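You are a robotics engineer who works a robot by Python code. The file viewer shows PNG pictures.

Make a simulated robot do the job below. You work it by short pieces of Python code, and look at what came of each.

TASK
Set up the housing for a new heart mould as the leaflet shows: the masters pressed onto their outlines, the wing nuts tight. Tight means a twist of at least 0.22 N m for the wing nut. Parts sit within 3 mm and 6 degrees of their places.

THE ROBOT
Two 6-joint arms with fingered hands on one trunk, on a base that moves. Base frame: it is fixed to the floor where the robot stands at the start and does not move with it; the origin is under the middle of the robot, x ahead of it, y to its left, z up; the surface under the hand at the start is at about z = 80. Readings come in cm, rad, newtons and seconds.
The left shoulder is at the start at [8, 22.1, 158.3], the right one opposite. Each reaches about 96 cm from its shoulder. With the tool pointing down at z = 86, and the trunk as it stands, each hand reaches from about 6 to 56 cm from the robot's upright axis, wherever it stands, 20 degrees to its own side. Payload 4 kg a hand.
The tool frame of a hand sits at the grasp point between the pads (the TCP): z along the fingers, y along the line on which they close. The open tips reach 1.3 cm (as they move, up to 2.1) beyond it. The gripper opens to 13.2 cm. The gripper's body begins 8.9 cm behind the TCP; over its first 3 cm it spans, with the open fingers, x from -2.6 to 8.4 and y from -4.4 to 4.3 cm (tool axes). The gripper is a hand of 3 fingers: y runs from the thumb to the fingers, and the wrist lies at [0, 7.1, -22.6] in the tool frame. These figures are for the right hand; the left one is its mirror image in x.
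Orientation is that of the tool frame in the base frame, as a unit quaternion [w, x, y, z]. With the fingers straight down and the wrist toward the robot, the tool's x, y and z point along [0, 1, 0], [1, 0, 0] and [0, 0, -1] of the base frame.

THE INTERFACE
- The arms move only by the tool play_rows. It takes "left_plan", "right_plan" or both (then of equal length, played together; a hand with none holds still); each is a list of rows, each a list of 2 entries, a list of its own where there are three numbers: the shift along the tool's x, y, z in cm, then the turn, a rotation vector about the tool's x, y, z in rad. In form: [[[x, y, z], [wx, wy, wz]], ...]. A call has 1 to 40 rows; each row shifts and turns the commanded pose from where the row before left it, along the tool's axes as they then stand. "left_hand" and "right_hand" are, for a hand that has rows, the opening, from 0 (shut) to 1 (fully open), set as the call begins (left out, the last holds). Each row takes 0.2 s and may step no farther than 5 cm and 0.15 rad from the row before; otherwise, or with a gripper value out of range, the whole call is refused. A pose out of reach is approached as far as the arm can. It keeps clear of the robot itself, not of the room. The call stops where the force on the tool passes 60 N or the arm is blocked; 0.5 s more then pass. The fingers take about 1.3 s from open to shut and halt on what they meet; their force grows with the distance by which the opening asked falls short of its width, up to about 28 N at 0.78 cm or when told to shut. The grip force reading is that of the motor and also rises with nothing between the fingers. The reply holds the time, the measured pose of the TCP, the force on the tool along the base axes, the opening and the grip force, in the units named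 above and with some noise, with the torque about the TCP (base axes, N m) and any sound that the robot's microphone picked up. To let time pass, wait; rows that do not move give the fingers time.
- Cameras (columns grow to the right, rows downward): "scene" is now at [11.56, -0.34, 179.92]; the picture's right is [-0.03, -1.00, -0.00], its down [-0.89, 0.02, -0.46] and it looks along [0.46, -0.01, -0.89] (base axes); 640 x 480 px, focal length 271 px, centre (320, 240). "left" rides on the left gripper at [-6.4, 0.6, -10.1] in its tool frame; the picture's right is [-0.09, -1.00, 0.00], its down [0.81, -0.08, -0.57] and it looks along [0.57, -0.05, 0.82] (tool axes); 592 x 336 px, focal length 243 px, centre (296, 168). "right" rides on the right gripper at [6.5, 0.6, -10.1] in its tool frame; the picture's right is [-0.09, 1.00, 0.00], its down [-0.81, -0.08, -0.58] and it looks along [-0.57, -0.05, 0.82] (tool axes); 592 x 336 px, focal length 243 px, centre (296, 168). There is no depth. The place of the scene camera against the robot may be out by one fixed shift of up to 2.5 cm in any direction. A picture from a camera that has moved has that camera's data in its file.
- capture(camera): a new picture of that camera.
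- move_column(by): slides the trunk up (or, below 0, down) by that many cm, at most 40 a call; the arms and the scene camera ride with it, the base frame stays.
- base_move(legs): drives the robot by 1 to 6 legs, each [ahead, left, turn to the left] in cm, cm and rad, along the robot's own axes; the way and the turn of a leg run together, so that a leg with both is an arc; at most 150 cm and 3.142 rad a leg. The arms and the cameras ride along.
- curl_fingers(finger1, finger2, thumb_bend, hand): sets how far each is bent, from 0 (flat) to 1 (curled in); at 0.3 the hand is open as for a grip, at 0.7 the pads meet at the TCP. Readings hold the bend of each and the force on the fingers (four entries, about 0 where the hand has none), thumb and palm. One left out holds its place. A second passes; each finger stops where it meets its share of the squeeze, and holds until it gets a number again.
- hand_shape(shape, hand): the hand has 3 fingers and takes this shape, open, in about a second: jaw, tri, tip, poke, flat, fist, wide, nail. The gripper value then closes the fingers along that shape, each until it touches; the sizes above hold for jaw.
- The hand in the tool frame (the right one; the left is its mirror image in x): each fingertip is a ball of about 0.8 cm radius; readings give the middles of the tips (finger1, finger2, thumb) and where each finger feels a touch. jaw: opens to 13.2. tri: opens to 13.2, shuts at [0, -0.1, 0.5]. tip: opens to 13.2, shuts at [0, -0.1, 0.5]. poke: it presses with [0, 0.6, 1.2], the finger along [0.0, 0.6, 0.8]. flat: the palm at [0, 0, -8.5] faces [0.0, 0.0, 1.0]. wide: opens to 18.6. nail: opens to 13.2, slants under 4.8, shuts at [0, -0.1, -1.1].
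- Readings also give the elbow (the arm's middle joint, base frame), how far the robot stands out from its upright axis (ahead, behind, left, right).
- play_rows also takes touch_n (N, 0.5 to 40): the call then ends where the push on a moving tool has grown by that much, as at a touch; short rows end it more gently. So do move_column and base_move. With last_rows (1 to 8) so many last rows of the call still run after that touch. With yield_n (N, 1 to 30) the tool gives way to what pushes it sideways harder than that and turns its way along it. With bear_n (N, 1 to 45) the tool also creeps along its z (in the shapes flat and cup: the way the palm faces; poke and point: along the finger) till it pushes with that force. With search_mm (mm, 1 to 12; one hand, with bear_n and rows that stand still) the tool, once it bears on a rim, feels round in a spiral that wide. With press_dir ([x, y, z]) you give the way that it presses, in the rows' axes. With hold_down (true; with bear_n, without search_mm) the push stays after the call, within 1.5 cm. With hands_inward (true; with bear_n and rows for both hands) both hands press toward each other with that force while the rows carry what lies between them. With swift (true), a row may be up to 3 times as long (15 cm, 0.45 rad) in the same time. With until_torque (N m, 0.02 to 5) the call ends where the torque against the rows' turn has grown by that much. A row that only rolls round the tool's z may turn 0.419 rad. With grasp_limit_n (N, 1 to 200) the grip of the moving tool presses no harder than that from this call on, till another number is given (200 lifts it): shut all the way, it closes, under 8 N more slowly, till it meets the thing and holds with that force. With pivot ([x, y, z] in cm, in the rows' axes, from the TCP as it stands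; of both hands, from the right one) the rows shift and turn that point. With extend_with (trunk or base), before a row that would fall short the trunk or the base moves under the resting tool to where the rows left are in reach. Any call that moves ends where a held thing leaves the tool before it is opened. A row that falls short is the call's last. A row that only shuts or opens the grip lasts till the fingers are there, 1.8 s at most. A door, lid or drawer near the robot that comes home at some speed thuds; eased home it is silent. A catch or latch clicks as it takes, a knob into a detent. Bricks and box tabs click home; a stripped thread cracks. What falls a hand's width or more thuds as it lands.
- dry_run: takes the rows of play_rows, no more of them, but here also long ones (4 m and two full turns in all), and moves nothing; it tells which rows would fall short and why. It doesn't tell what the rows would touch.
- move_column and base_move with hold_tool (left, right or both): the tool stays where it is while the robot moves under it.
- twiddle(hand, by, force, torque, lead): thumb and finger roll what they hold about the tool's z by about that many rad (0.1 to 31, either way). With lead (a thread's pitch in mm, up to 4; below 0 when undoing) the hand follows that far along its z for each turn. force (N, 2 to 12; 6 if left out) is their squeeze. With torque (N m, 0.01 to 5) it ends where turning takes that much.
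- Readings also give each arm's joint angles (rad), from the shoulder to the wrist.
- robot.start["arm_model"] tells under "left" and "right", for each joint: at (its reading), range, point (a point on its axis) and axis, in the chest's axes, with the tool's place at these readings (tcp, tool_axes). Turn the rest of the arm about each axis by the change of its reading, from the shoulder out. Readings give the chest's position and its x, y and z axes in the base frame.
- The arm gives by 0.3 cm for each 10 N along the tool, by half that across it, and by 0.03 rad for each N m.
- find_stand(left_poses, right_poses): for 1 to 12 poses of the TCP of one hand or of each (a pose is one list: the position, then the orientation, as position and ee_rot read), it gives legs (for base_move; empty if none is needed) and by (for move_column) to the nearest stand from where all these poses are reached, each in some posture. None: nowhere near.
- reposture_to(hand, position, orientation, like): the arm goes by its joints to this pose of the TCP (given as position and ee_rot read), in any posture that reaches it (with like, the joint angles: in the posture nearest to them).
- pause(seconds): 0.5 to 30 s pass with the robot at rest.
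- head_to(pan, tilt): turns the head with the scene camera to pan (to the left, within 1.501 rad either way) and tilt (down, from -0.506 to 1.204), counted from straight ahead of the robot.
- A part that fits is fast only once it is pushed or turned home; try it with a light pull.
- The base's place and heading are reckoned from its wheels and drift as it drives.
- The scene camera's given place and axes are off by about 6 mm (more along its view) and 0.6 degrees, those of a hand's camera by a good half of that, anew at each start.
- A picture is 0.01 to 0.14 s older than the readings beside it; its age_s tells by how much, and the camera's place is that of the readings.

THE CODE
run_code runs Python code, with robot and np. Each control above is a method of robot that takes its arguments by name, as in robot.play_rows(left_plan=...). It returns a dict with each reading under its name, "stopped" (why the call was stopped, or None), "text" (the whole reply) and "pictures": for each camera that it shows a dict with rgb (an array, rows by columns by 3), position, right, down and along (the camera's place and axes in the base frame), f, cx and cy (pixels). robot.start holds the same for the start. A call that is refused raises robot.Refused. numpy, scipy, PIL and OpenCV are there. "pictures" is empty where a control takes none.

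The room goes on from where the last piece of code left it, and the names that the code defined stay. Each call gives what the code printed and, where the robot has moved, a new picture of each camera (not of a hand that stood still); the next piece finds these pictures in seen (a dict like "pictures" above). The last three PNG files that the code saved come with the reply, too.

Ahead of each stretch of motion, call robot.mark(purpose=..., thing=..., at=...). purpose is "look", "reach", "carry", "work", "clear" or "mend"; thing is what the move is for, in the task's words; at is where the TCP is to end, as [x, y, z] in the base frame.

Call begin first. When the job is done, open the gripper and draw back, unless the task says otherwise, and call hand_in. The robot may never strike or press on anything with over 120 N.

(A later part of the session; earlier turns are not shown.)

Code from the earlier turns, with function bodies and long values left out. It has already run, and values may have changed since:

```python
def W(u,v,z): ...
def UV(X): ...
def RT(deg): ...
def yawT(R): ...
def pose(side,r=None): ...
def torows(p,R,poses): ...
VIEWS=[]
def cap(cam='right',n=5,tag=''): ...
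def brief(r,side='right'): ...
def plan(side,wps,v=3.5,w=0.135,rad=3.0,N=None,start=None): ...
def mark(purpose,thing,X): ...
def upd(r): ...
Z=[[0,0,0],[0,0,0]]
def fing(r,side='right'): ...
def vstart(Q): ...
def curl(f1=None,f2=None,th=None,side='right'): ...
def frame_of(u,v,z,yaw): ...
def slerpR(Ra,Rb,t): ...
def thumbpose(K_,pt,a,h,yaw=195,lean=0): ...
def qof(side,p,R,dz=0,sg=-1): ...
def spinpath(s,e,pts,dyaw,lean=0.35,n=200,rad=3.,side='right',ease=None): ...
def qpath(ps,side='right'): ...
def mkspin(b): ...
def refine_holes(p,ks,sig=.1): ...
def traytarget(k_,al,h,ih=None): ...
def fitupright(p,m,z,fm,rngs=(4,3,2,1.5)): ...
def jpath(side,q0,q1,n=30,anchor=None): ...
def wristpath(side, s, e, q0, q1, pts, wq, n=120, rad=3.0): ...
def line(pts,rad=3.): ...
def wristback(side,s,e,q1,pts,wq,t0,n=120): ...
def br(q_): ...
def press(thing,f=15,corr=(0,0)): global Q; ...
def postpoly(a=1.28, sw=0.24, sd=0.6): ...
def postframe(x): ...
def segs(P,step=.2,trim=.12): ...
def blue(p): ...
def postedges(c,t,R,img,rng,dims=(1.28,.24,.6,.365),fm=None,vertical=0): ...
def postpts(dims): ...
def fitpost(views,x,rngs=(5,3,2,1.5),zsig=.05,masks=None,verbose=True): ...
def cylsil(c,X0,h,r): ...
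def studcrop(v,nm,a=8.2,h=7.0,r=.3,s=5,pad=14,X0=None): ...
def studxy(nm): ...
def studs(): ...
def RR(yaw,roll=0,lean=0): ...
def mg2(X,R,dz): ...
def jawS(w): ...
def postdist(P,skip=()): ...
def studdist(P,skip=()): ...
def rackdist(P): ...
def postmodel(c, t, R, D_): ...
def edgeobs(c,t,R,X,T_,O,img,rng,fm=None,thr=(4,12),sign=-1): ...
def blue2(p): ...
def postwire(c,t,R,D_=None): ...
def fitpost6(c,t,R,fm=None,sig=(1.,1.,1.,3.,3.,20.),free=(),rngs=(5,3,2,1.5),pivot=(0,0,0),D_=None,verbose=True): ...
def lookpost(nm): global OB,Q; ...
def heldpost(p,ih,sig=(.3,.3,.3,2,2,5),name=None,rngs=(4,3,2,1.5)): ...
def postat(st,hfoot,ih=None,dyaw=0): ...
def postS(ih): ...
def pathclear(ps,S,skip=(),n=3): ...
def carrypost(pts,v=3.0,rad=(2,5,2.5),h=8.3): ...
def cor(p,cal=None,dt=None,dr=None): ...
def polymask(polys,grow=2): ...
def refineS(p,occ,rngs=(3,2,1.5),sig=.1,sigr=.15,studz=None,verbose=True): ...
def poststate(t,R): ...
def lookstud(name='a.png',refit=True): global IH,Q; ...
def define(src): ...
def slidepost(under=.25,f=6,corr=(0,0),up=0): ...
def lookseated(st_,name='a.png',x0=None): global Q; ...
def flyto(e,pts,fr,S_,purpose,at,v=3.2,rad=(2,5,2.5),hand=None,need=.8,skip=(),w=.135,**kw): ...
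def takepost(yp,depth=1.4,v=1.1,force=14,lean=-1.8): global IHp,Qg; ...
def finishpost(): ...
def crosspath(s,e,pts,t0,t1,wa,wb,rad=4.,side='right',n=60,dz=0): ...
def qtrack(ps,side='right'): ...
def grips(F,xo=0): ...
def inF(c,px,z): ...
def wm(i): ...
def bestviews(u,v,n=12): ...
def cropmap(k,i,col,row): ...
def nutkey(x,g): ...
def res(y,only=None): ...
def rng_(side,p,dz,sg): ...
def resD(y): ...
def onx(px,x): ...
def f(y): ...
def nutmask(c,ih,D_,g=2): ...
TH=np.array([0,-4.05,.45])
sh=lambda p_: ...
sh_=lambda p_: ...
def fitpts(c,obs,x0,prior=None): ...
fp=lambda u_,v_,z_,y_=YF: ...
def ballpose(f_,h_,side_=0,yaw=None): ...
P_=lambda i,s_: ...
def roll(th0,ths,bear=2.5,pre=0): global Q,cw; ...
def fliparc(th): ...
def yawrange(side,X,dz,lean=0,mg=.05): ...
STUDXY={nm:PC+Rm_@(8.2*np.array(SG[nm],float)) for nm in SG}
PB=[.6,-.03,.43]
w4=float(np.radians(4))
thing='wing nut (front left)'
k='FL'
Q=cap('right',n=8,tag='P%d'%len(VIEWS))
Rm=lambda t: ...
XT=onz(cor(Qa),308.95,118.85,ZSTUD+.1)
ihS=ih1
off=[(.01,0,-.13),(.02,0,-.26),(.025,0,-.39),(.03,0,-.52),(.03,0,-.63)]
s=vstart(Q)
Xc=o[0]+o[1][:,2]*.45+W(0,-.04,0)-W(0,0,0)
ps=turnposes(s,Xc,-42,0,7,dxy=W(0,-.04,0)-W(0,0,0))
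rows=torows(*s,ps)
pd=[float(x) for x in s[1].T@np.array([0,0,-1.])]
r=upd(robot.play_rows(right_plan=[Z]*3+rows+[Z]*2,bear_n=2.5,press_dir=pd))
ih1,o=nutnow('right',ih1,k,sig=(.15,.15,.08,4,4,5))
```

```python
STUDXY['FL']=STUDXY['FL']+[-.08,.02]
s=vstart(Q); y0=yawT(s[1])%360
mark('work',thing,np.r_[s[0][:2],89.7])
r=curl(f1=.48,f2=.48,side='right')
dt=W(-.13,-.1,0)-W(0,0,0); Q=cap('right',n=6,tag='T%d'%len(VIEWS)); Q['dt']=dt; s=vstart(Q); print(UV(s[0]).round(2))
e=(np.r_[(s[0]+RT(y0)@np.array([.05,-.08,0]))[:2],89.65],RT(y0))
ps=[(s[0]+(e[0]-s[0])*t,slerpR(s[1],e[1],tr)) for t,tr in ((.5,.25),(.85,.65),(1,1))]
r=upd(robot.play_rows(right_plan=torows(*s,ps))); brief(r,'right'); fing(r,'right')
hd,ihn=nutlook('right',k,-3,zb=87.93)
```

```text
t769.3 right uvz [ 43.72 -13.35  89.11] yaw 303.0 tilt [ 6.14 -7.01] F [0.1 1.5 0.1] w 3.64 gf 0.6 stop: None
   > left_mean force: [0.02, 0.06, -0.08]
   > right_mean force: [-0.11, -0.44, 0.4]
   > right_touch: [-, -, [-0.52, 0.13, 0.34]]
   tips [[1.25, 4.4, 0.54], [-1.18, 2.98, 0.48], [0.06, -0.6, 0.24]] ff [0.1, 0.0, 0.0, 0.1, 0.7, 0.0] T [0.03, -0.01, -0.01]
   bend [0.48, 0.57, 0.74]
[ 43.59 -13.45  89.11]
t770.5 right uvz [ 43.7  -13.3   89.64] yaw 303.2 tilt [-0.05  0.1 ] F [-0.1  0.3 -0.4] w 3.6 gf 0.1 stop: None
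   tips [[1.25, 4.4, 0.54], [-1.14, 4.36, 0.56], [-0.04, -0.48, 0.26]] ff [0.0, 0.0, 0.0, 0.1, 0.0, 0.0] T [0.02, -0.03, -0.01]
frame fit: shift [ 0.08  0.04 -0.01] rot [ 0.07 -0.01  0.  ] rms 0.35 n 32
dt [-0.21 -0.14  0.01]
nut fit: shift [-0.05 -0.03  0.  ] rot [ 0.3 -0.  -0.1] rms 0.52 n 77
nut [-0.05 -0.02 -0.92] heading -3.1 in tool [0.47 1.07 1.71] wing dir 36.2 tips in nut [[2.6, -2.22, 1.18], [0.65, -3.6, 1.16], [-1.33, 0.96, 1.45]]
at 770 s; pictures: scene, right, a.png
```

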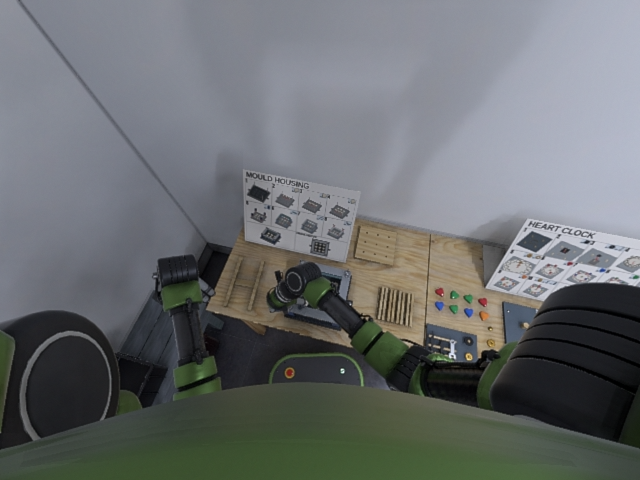

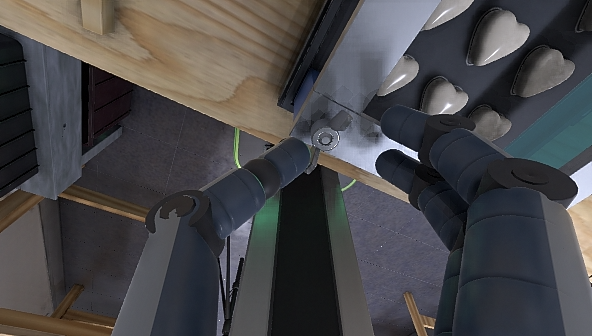

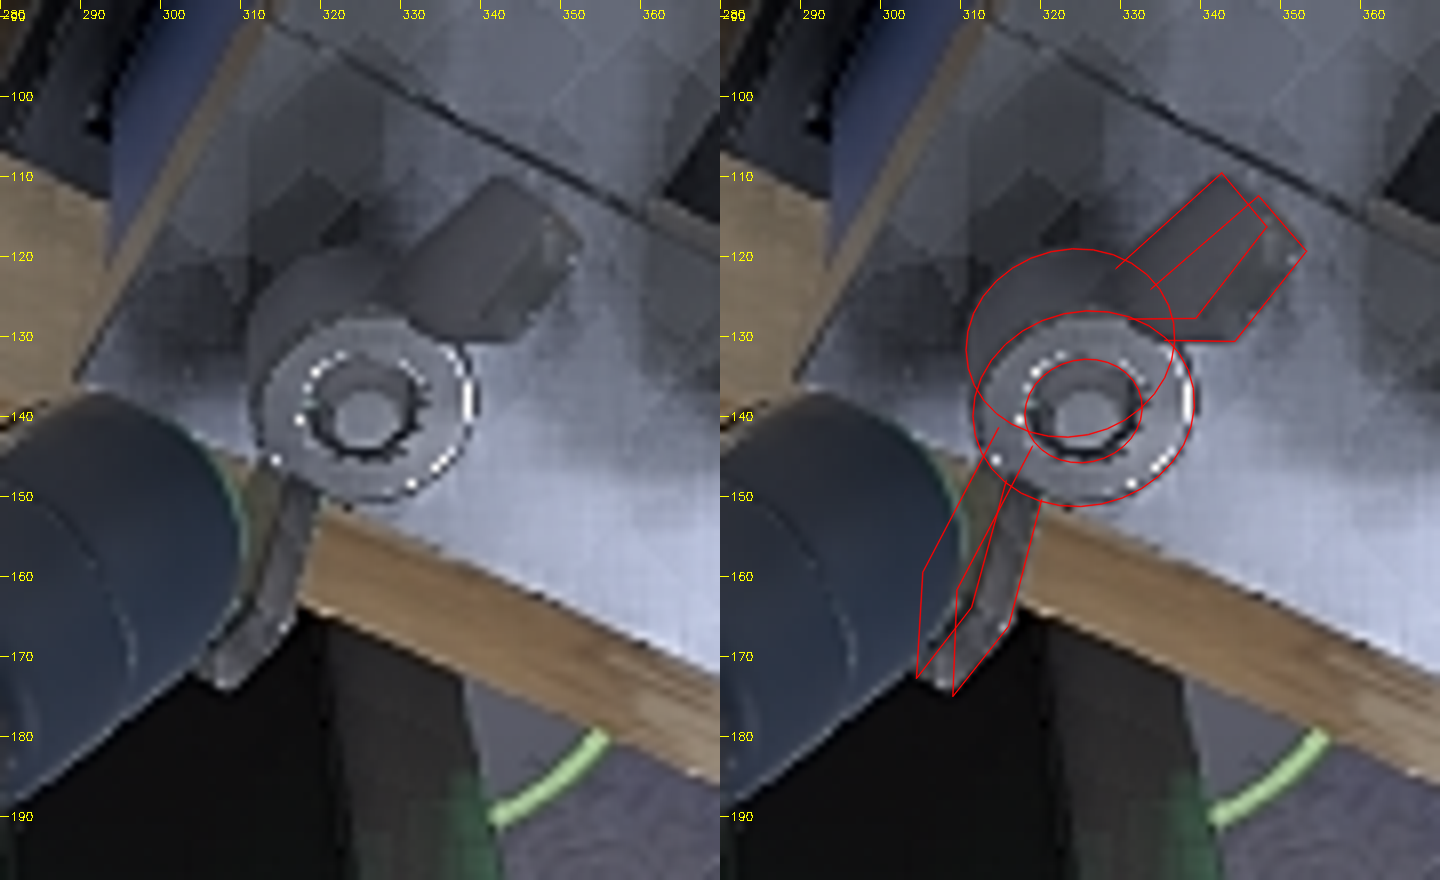

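```python
Q['dt']=W(-.16,-.12,0)-W(0,0,0); s=vstart(Q); y0=yawT(s[1])%360
e=thumbpose(k,RT(y0+1),TH,75,1.85,89.2)
ent=[(s[0]+(e[0]-s[0])*t,slerpR(s[1],e[1],t)) for t in (.08,.2,.32,.44,.56,.68,.79,.9,1)]
ps=ent+spinposes(k,75,31,y0+1,y0+10,89.2,89.1,rho=1.76)
rows=torows(*s,ps); assert 'every row is in reach' in robot.dry_run(right_plan=rows)['text']
S6=jawS(6.5); print(min(houseclear(ps,S6)),pathclear(ps,S6,skip=('FL',)))
mark('work',thing,ps[-1][0])
r=upd(robot.play_rows(right_plan=rows,right_hand=.49,grasp_limit_n=200,touch_n=11)); brief(r,'right'); fing(r,'right')
SP.update(cmd=ps[-1],a=75-31*12,y=y0+10,z=89.1)
hd,o=onstud2('right',k,87.84); print('meas-cmd',UV(cor(Q)['t']-SP['cmd'][0]).round(2))
```

```text
0.8 [ 0.5  1.7 18.2 21. ]
t779.0 right uvz [ 48.37 -15.44  89.64] yaw 312.7 tilt [0.06 0.38] F [-2.4  0.5  0.4] w 6.53 gf 0.0 stop: None
   > right_touch: [-, -, [-0.14, -3.54, 0.41]]
   tips [[1.12, 4.03, 0.61], [-1.2, 3.96, 0.46], [0.0, -4.16, 0.41]] ff [0.1, 0.0, 0.0, 0.0, 2.0, 0.0] T [0.01, 0.03, 0.03]
frame fit: shift [-0.06  0.02  0.02] rot [ 0.11 -0.41 -0.12] rms 0.36 n 112
dt [-0.11 -0.15  0.01]
offsets [(16.5, 20), (15.7, 24), (13.3, 28), (13.3, 16)]
nut fit: shift [-0.01 -0.05  0.02] rot [-0.2  0.2 -3.1] rms 0.45 n 60
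nut [ 0.03 -0.05 -0.99] heading 35.7 thumb ang,rho,z [58.79  1.78 89.26] in nut [1.64 0.75 1.41]
meas-cmd [ 0.04 -0.01  0.11]
at 779 s; pictures: scene, right, a.png
```

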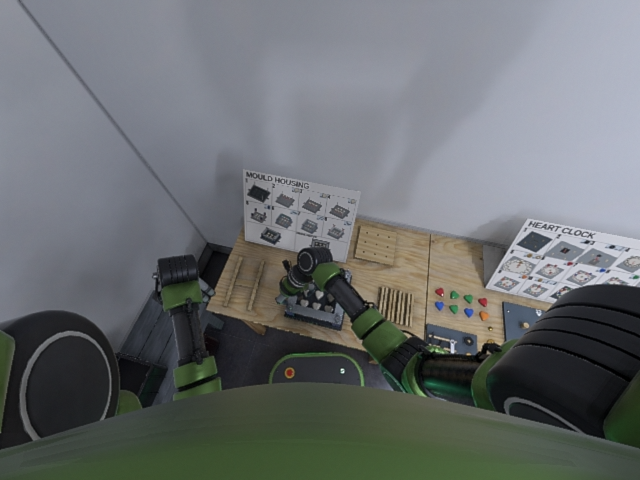

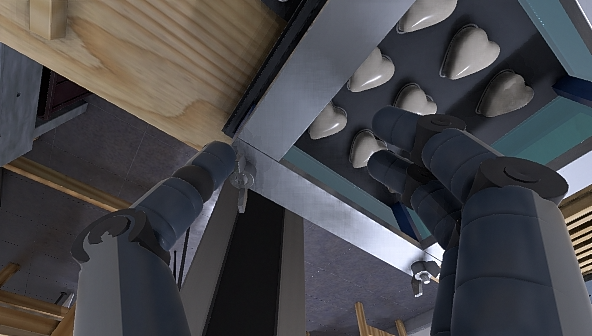

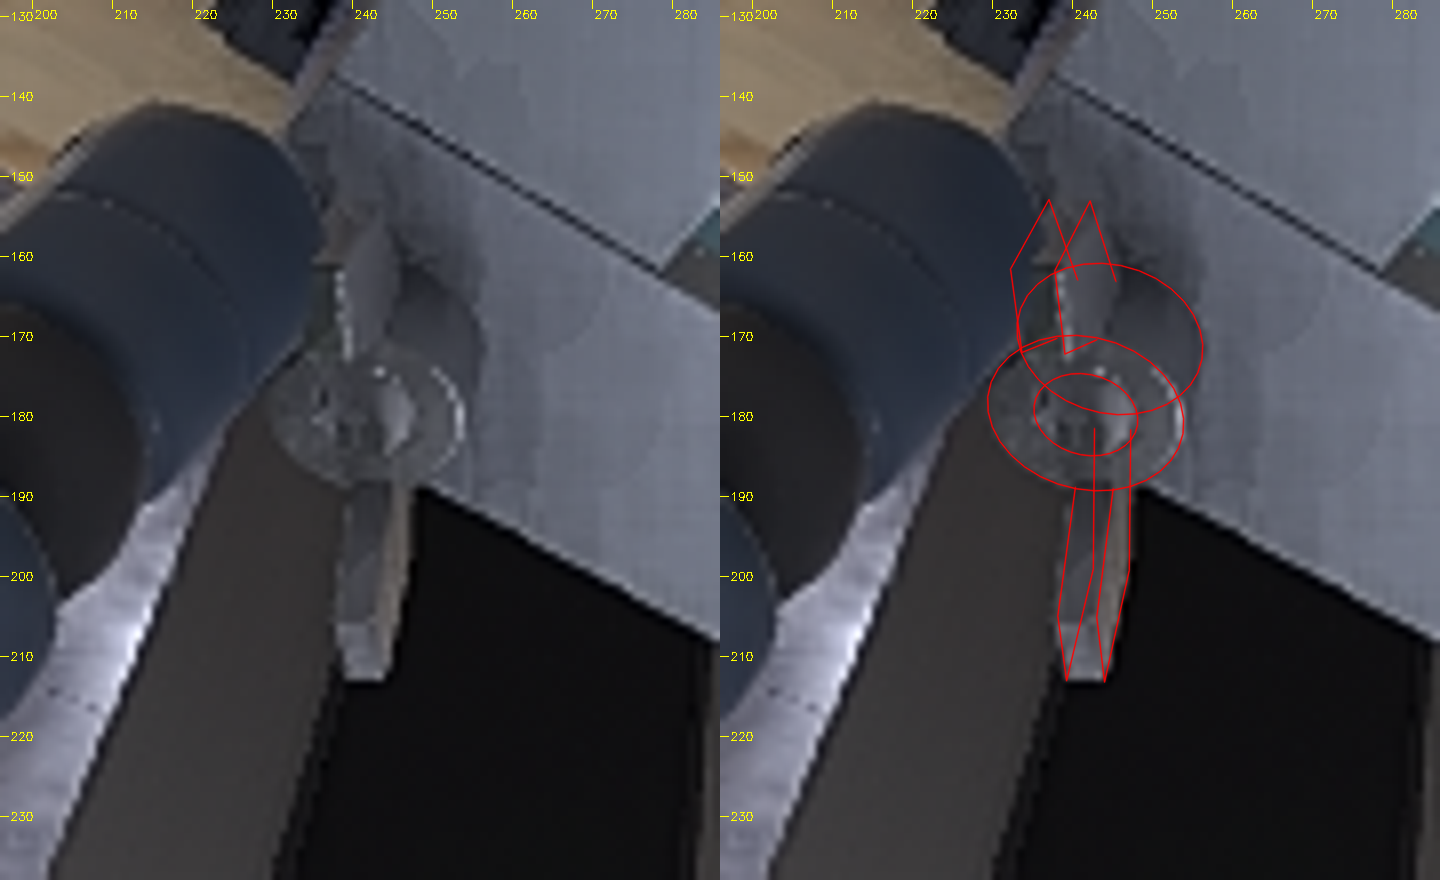

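```python
r=spin3('right',k,40,326,88.95,rho=1.74)
if r['stopped'] is None: r=spin3('right',k,40,339,88.78,rho=1.74)
hd,o=onstud2('right',k,87.57); print('meas-cmd',UV(cor(Q)['t']-SP['cmd'][0]).round(2))
```

```text
t787.7 right uvz [ 49.3  -17.82  89.57] yaw 325.5 tilt [0.26 0.2 ] F [2.6 0.1 0.2] w 6.34 gf 0.1 stop: None
   > right_touch: [-, -, [-0.41, -4.74, 0.66]]
   tips [[1.12, 4.03, 0.61], [-1.2, 3.96, 0.46], [0.03, -4.03, 0.5]] ff [0.0, 0.0, 0.1, 0.1, 2.3, 0.1] T [-0.01, -0.01, -0.09]
   thumb angle -777
t796.3 right uvz [ 46.95 -15.76  89.6 ] yaw 338.7 tilt [-0.2   0.01] F [-0.3 -2.4 -0.6] w 6.59 gf 0.1 stop: None
   > right_touch: [-, -, [0.74, -4.2, 0.46]]
   tips [[1.12, 4.03, 0.61], [-1.2, 3.96, 0.46], [-0.03, -4.29, 0.38]] ff [0.1, 0.0, 0.1, 0.0, 2.4, 0.1] T [-0.05, 0.0, 0.06]
   thumb angle -1257
frame fit: shift [ 0.05 -0.01 -0.01] rot [ 0.23  0.04 -0.26] rms 0.45 n 175
dt [-0.17 -0.15  0.01]
offsets [(18.4, 36), (17.8, 40), (16.4, 44), (14.1, 32)]
nut fit: shift [0.04 0.06 0.01] rot [ 0.2 -0.3 -0.8] rms 0.45 n 78
nut [-0.06 -0.04 -1.27] heading 153.8 thumb ang,rho,z [-169.45    1.77   89.25] in nut [1.39 1.   1.66]
meas-cmd [ 0.05 -0.24  0.4 ]
at 796 s; pictures: scene, right, a.png
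```

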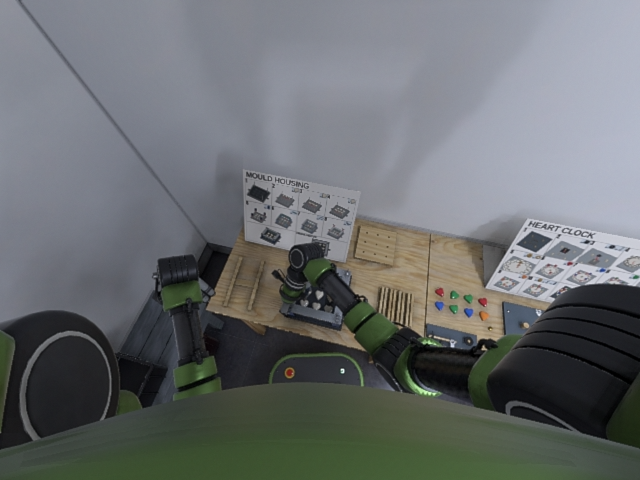

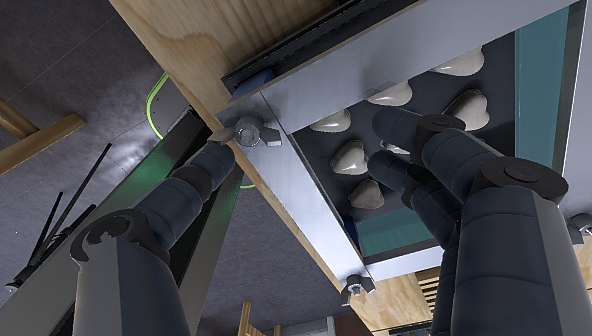

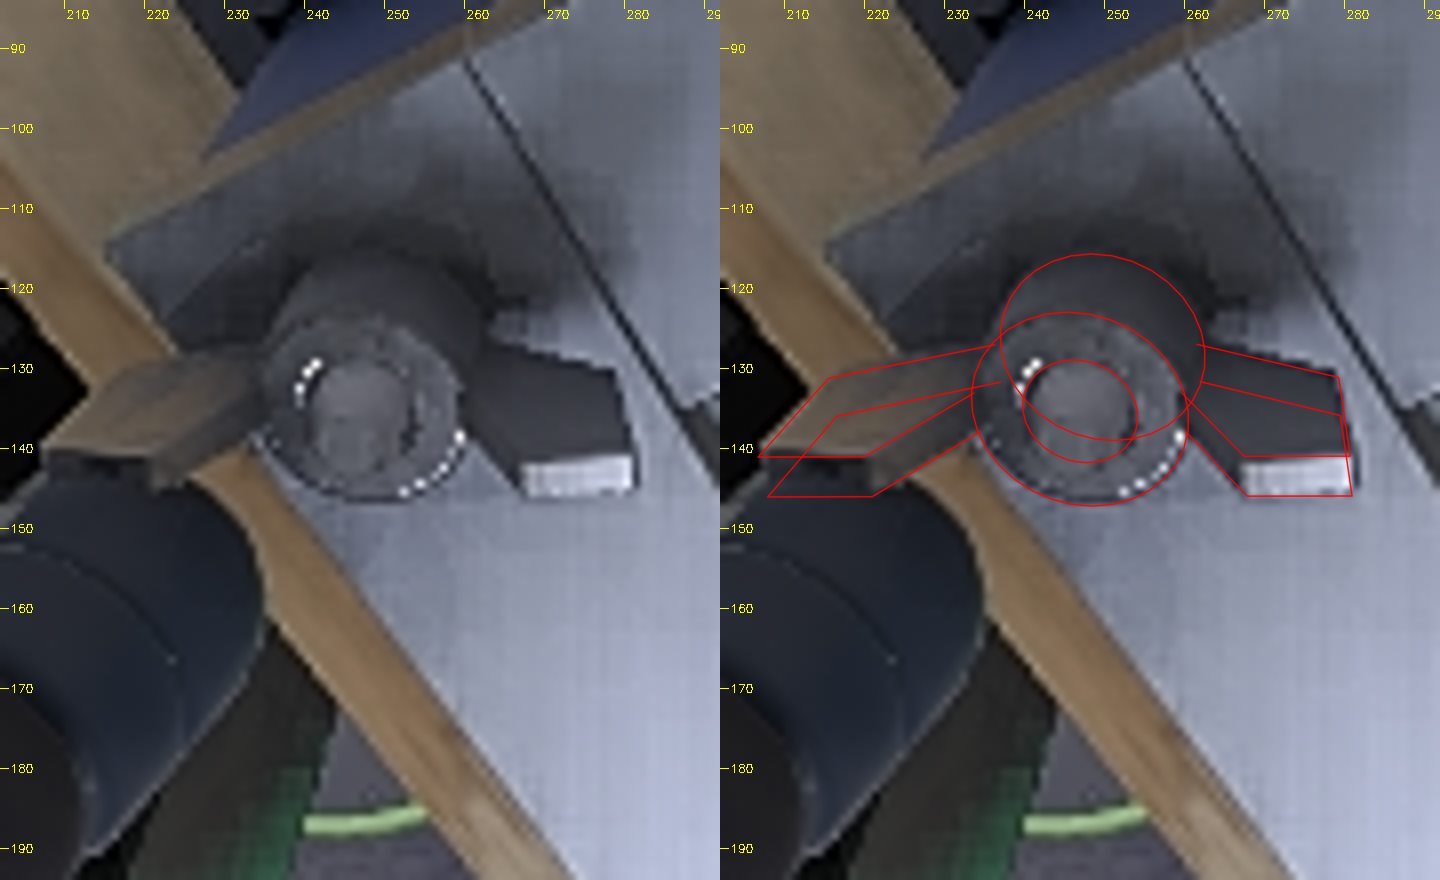

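```python
a0=SP['a']; s=(SP['cmd'][0]+W(.06,-.06,.4)-W(0,0,0),SP['cmd'][1])
ps=[thumbpose(k,RT(339+6*i/30),TH,a0-12*i,1.72,89.18-.33*min(1,i/6)) for i in range(1,31)]
rows=torows(*s,ps); assert 'every row is in reach' in robot.dry_run(right_plan=rows)['text']
mark('work',thing,ps[17][0])
r=upd(robot.play_rows(right_plan=rows,touch_n=11)); brief(r,'right'); fing(r,'right')
hd,o=onstud2('right',k,87.49,name='b.png'); twist('right',k,r)
tc=r.get('right_touch')
if tc and tc[2]:
    c_=cor(Q); dd=UV(c_['t']+c_['R']@np.array(tc[2])-studtop(k)); hd,ihn=nutlook('right',k,np.degrees(np.arctan2(dd[1],dd[0]))-5)
```

```text
t800.6 right uvz [ 50.57 -15.38  89.37] yaw 341.6 tilt [0.21 0.38] F [ 0.8  3.5 -0.4] w 6.18 gf 0.1 stop: stopped in row 19 (right hand): the force on the tool changed by as much as was asked; the commanded pose now lies on the row's line, as far along as the tool got
   > right_touch: [-, -, [-0.66, -4.17, 0.32]]
   > stopped in row 19 (right hand): the force on the tool changed by as much as was asked; the commanded pose now lies on the row's line, as far along as the tool got
   tips [[1.12, 4.03, 0.61], [-1.2, 3.96, 0.46], [0.02, -3.9, 0.38]] ff [0.0, 0.1, 0.1, 0.0, 3.6, 0.0] T [0.0, -0.02, -0.15]
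frame fit: shift [-0.02 -0.    0.02] rot [ 0.07 -0.15 -0.25] rms 0.40 n 210
dt [-0.16 -0.17  0.01]
offsets [(16.6, 16), (16.0, 20), (14.3, 92), (14.1, 24)]
nut fit: shift [-0.03 -0.04  0.02] rot [ 0.5 -0.2 -4.5] rms 0.43 n 48
nut [-0.04 -0.02 -1.34] heading -26.9 thumb ang,rho,z [-6.34  2.21 89.  ] in nut [2.1  0.82 1.48]
F [ 0.8  3.5 -0.4] contact r 1.90 ang -25 z 89.05 twist 0.067 (ball 0.079)
frame fit: shift [-0.01 -0.03  0.01] rot [ 0.08 -0.15 -0.25] rms 0.39 n 210
dt [-0.16 -0.17  0.01]
nut fit: shift [-0.04 -0.06  0.  ] rot [0.2 0.  2.8] rms 0.39 n 50
nut [-0.06 -0.03 -1.36] heading -27.2 in tool [-0.5  -6.11  1.87] wing dir 98.8 tips in nut [[9.77, 3.14, 1.28], [10.06, 0.84, 1.42], [2.11, 0.84, 1.5]]
at 801 s; pictures: scene, right, b.png, a.png
```

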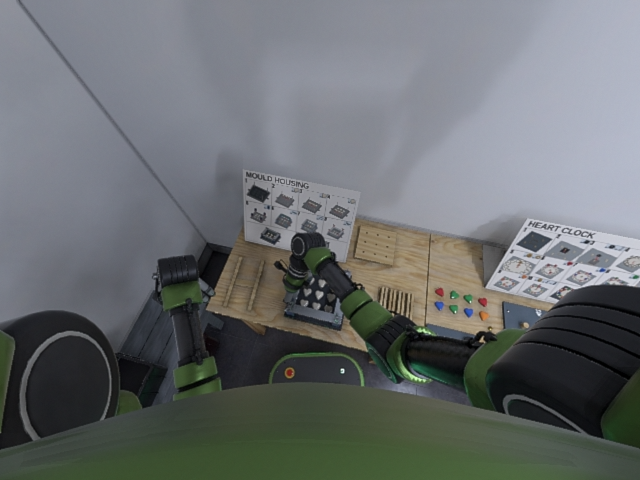

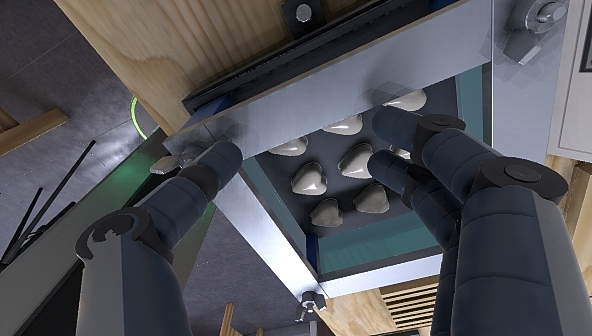

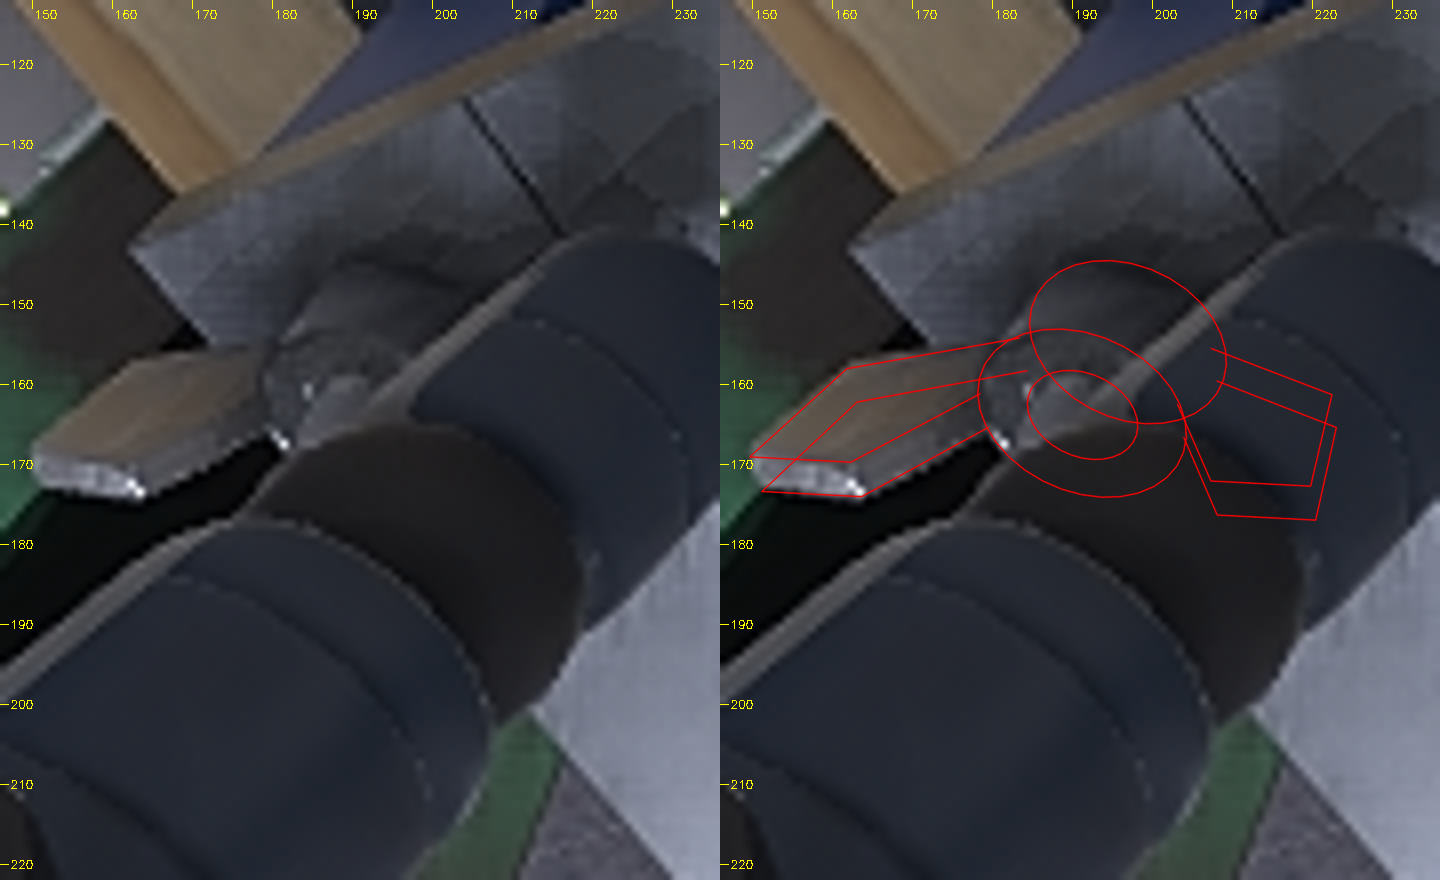

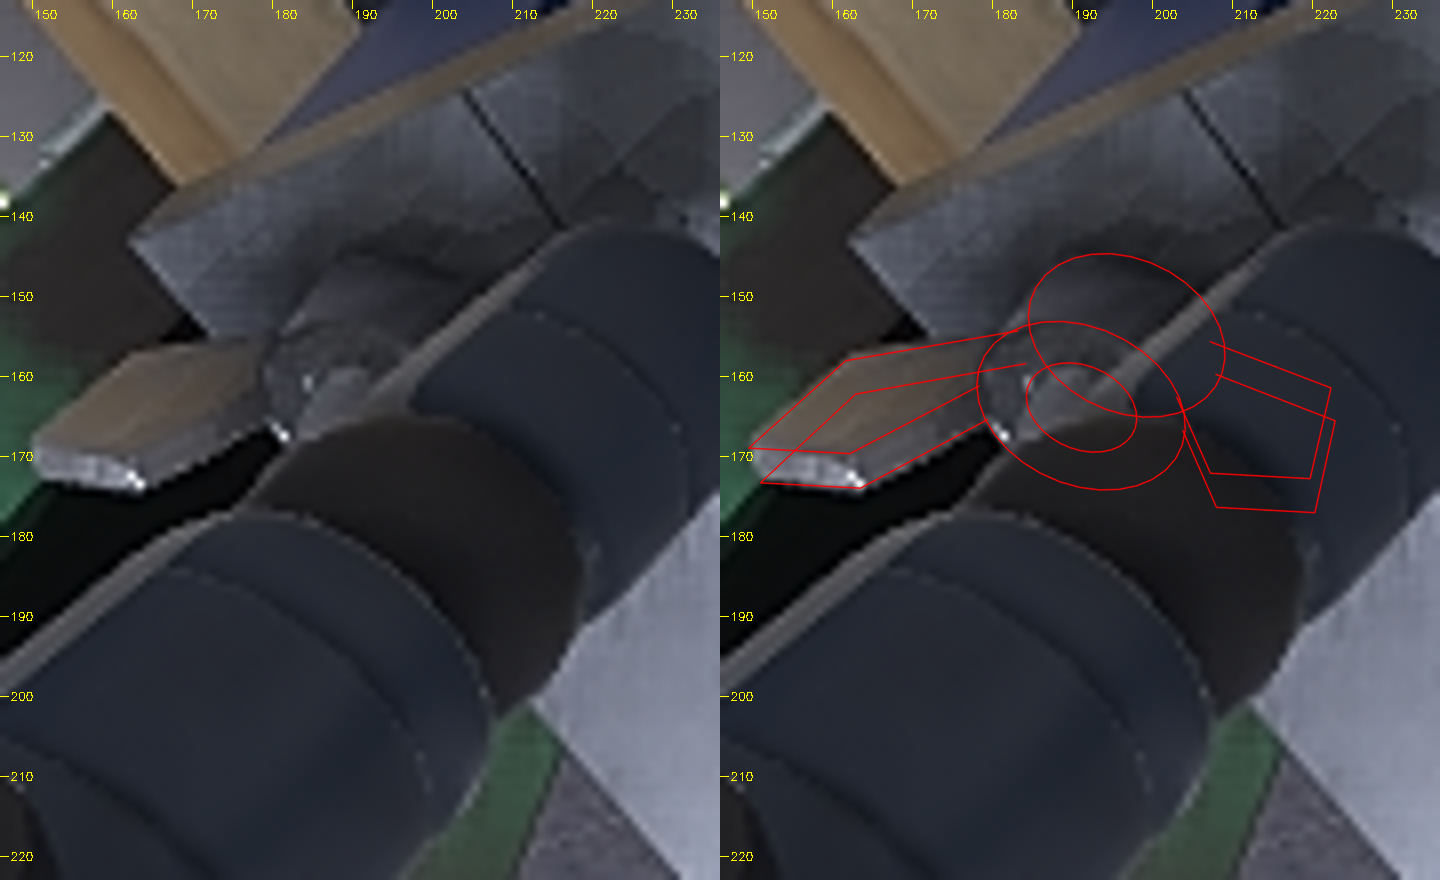

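```python
HD=152.8; Q['dt']=W(-.11,-.13,0)-W(0,0,0); s=vstart(Q)
e=spanB(k,HD-170+10+360,88.8)
wps=[(s[0]+W(0,.1,.3)-W(0,0,0),s[1]),(s[0]+W(0,.1,1.9)-W(0,0,0),s[1]),(e[0]+[0,0,2.0],slerpR(s[1],e[1],.7)),(e[0]+[0,0,.15],e[1])]
_,ps,rows=plan('right',wps,v=1.2,w=.08,rad=.8,start=s); ps=ps+[e]; rows=torows(*s,ps)
assert 'every row is in reach' in robot.dry_run(right_plan=rows)['text']
o=frame_of(*UV(studtop(k))[:2],87.49,np.radians(HD))
for i,(p_,R_) in enumerate(ps): print(i,(((p_+R_@np.array([0,-2.7,.4]))-o[0])@o[1]).round(1).tolist(),end=' ')
print([ (y,round(qof('right',*spanB(k,y))[1],2)) for y in (270,260,255,250)])
mark('reach',thing,e[0])
r=upd(robot.play_rows(right_plan=rows,right_hand=.28,touch_n=8)); brief(r,'right'); fing(r,'right')
hd,ihn=nutlook('right',k,HD)
```

```text
0 [-3.2, -1.1, 2.0] 1 [-3.1, -1.1, 3.1] 2 [-2.2, -0.7, 3.4] 3 [-1.2, -0.2, 3.4] 4 [-0.2, 0.2, 3.4] 5 [0.8, 0.6, 3.3] 6 [1.8, 1.1, 3.3] 7 [2.3, 1.4, 2.6] 8 [2.3, 1.5, 1.8] 9 [2.3, 1.5, 1.5] 10 [2.3, 1.5, 1.3] [(270, np.float64(0.5)), (260, np.float64(0.23)), (255, np.float64(0.08)), (250, np.float64(-0.07))]
t804.9 right uvz [ 44.58 -14.86  89.28] yaw 353.4 tilt [-0.32 -0.69] F [-0.2 -0.1  0.4] w 3.83 gf 0.1 stop: None
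   tips [[1.17, 2.58, 0.54], [-1.22, 2.7, 0.47], [-0.02, -2.84, 0.4]] ff [0.0, 0.0, 0.0, 0.0, 0.1, 0.1] T [0.0, 0.03, -0.02]
frame fit: shift [-0.07 -0.07 -0.  ] rot [-0.02 -0.21 -0.23] rms 0.37 n 159
dt [-0.04 -0.06  0.  ]
nut fit: shift [0.04 0.05 0.01] rot [-0.3  0.   0.1] rms 0.47 n 84
nut [-0.05 -0.03 -1.35] heading 152.9 in tool [ 0.84 -0.16  1.77] wing dir 110.5 tips in nut [[-2.45, -1.29, 1.21], [-3.4, 0.91, 1.32], [2.21, 1.72, 1.4]]
at 805 s; pictures: scene, right, a.png
```

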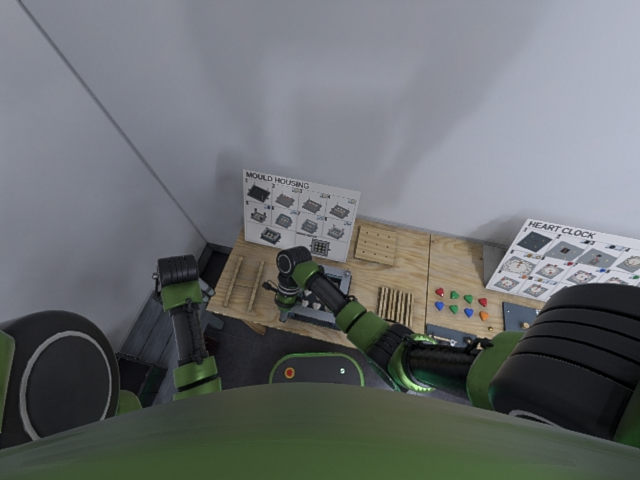

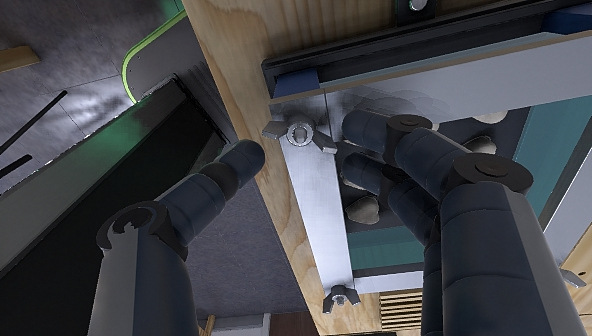

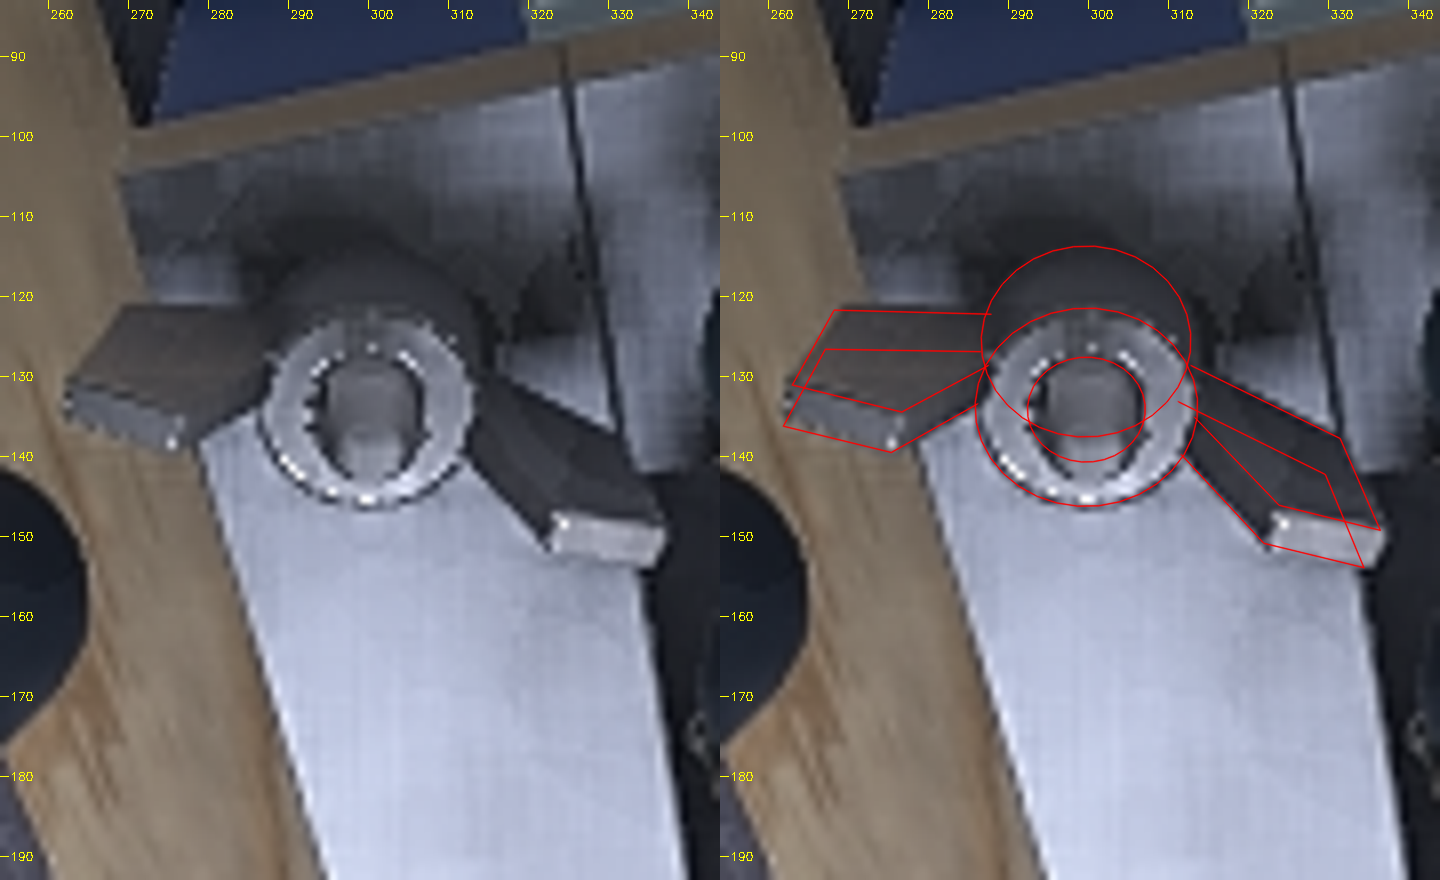

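```python
mark('work',thing,spanB(k,262)[0])
r=upd(robot.play_rows(right_plan=[[[.2,-.11,.08],[0,0,0]]],pivot=PB)); brief(r,'right')
hd,ihn=nutlook('right',k,hd,name='b.png')
dx=np.clip(ihn[0][:2]-PB[:2],-.15,.15)
rows=[[[float(dx[0]),float(dx[1]),0],[0,0,w4/2]]]+[[[0,0,0],[0,0,w4]]]*24
t=robot.dry_run(right_plan=rows,pivot=PB)['text']; print(t[:200]); assert 'every row is in reach' in t
r=upd(robot.play_rows(right_plan=rows+[Z]*2,right_hand=.07,pivot=PB,until_torque=.35)); brief(r,'right'); fing(r,'right')
yw=yawT(pose('right')[1])%360
hd,ihn=nutlook('right',k,yw+170-360); twist2('right',k,r)
```

```text
t805.6 right uvz [ 44.56 -14.58  89.12] yaw 353.4 tilt [-0.2  -0.47] F [-0.1 -0.3 -0.1] w 3.83 gf 0.1 stop: None
frame fit: shift [ 0.16  0.09 -0.01] rot [ 0.22 -0.14 -0.29] rms 0.38 n 153
dt [-0.21 -0.15  0.01]
nut fit: shift [0.04 0.06 0.01] rot [-0.2  0.1 -0.6] rms 0.50 n 85
nut [-0.06 -0.03 -1.35] heading 152.3 in tool [0.66 0.04 1.62] wing dir 111.1 tips in nut [[-2.18, -1.4, 1.06], [-3.16, 0.78, 1.16], [2.45, 1.66, 1.25]]
every row is in reach
right fingertips at the last pose, as now bent (base frame): [[47.2, -4.9, 88.6], [44.9, -5.0, 88.6], [46.0, 0.5, 88.7]]
t813.1 right uvz [ 44.08 -14.04  89.16] yaw 263.2 tilt [-0.42 -0.12] F [ 1.3 -1.6  1.2] w 0.89 gf 0.5 stop: stopped in row 24 (right hand): the torque grew by the amount asked; the commanded pose is now the measured one
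   > right_touch: [[0.62, 1.19, 0.41], -, [0.47, -0.94, 0.45]]
   > stopped in row 24 (right hand): the torque grew by the amount asked; the commanded pose is now the measured one
   tips [[1.18, 1.07, 0.48], [-1.24, 1.18, 0.48], [-0.07, -0.82, 0.13]] ff [10.2, 0.1, 0.0, 0.0, 10.2, 0.0] T [0.04, 0.0, 0.21]
frame fit: shift [ 0.01 -0.06 -0.02] rot [ 0.15 -0.05 -0.19] rms 0.37 n 59
dt [-0.22 -0.09  0.02]
nut fit: shift [ 0.   -0.02  0.01] rot [-0.1  0.1  2.9] rms 0.49 n 38
nut [ 0.02 -0.01 -1.35] heading 76.1 in tool [ 0.68 -0.16  1.68] wing dir 97.1 tips in nut [[-1.15, -0.66, 1.19], [-1.56, 1.73, 1.22], [0.57, 0.81, 1.55]]
wrist twist 0.222 n 1 sd [0. 0. 0.] [0. 0. 0.] F [ 1.3 -1.6  1.2]
at 813 s; pictures: scene, right, b.png, a.png
```

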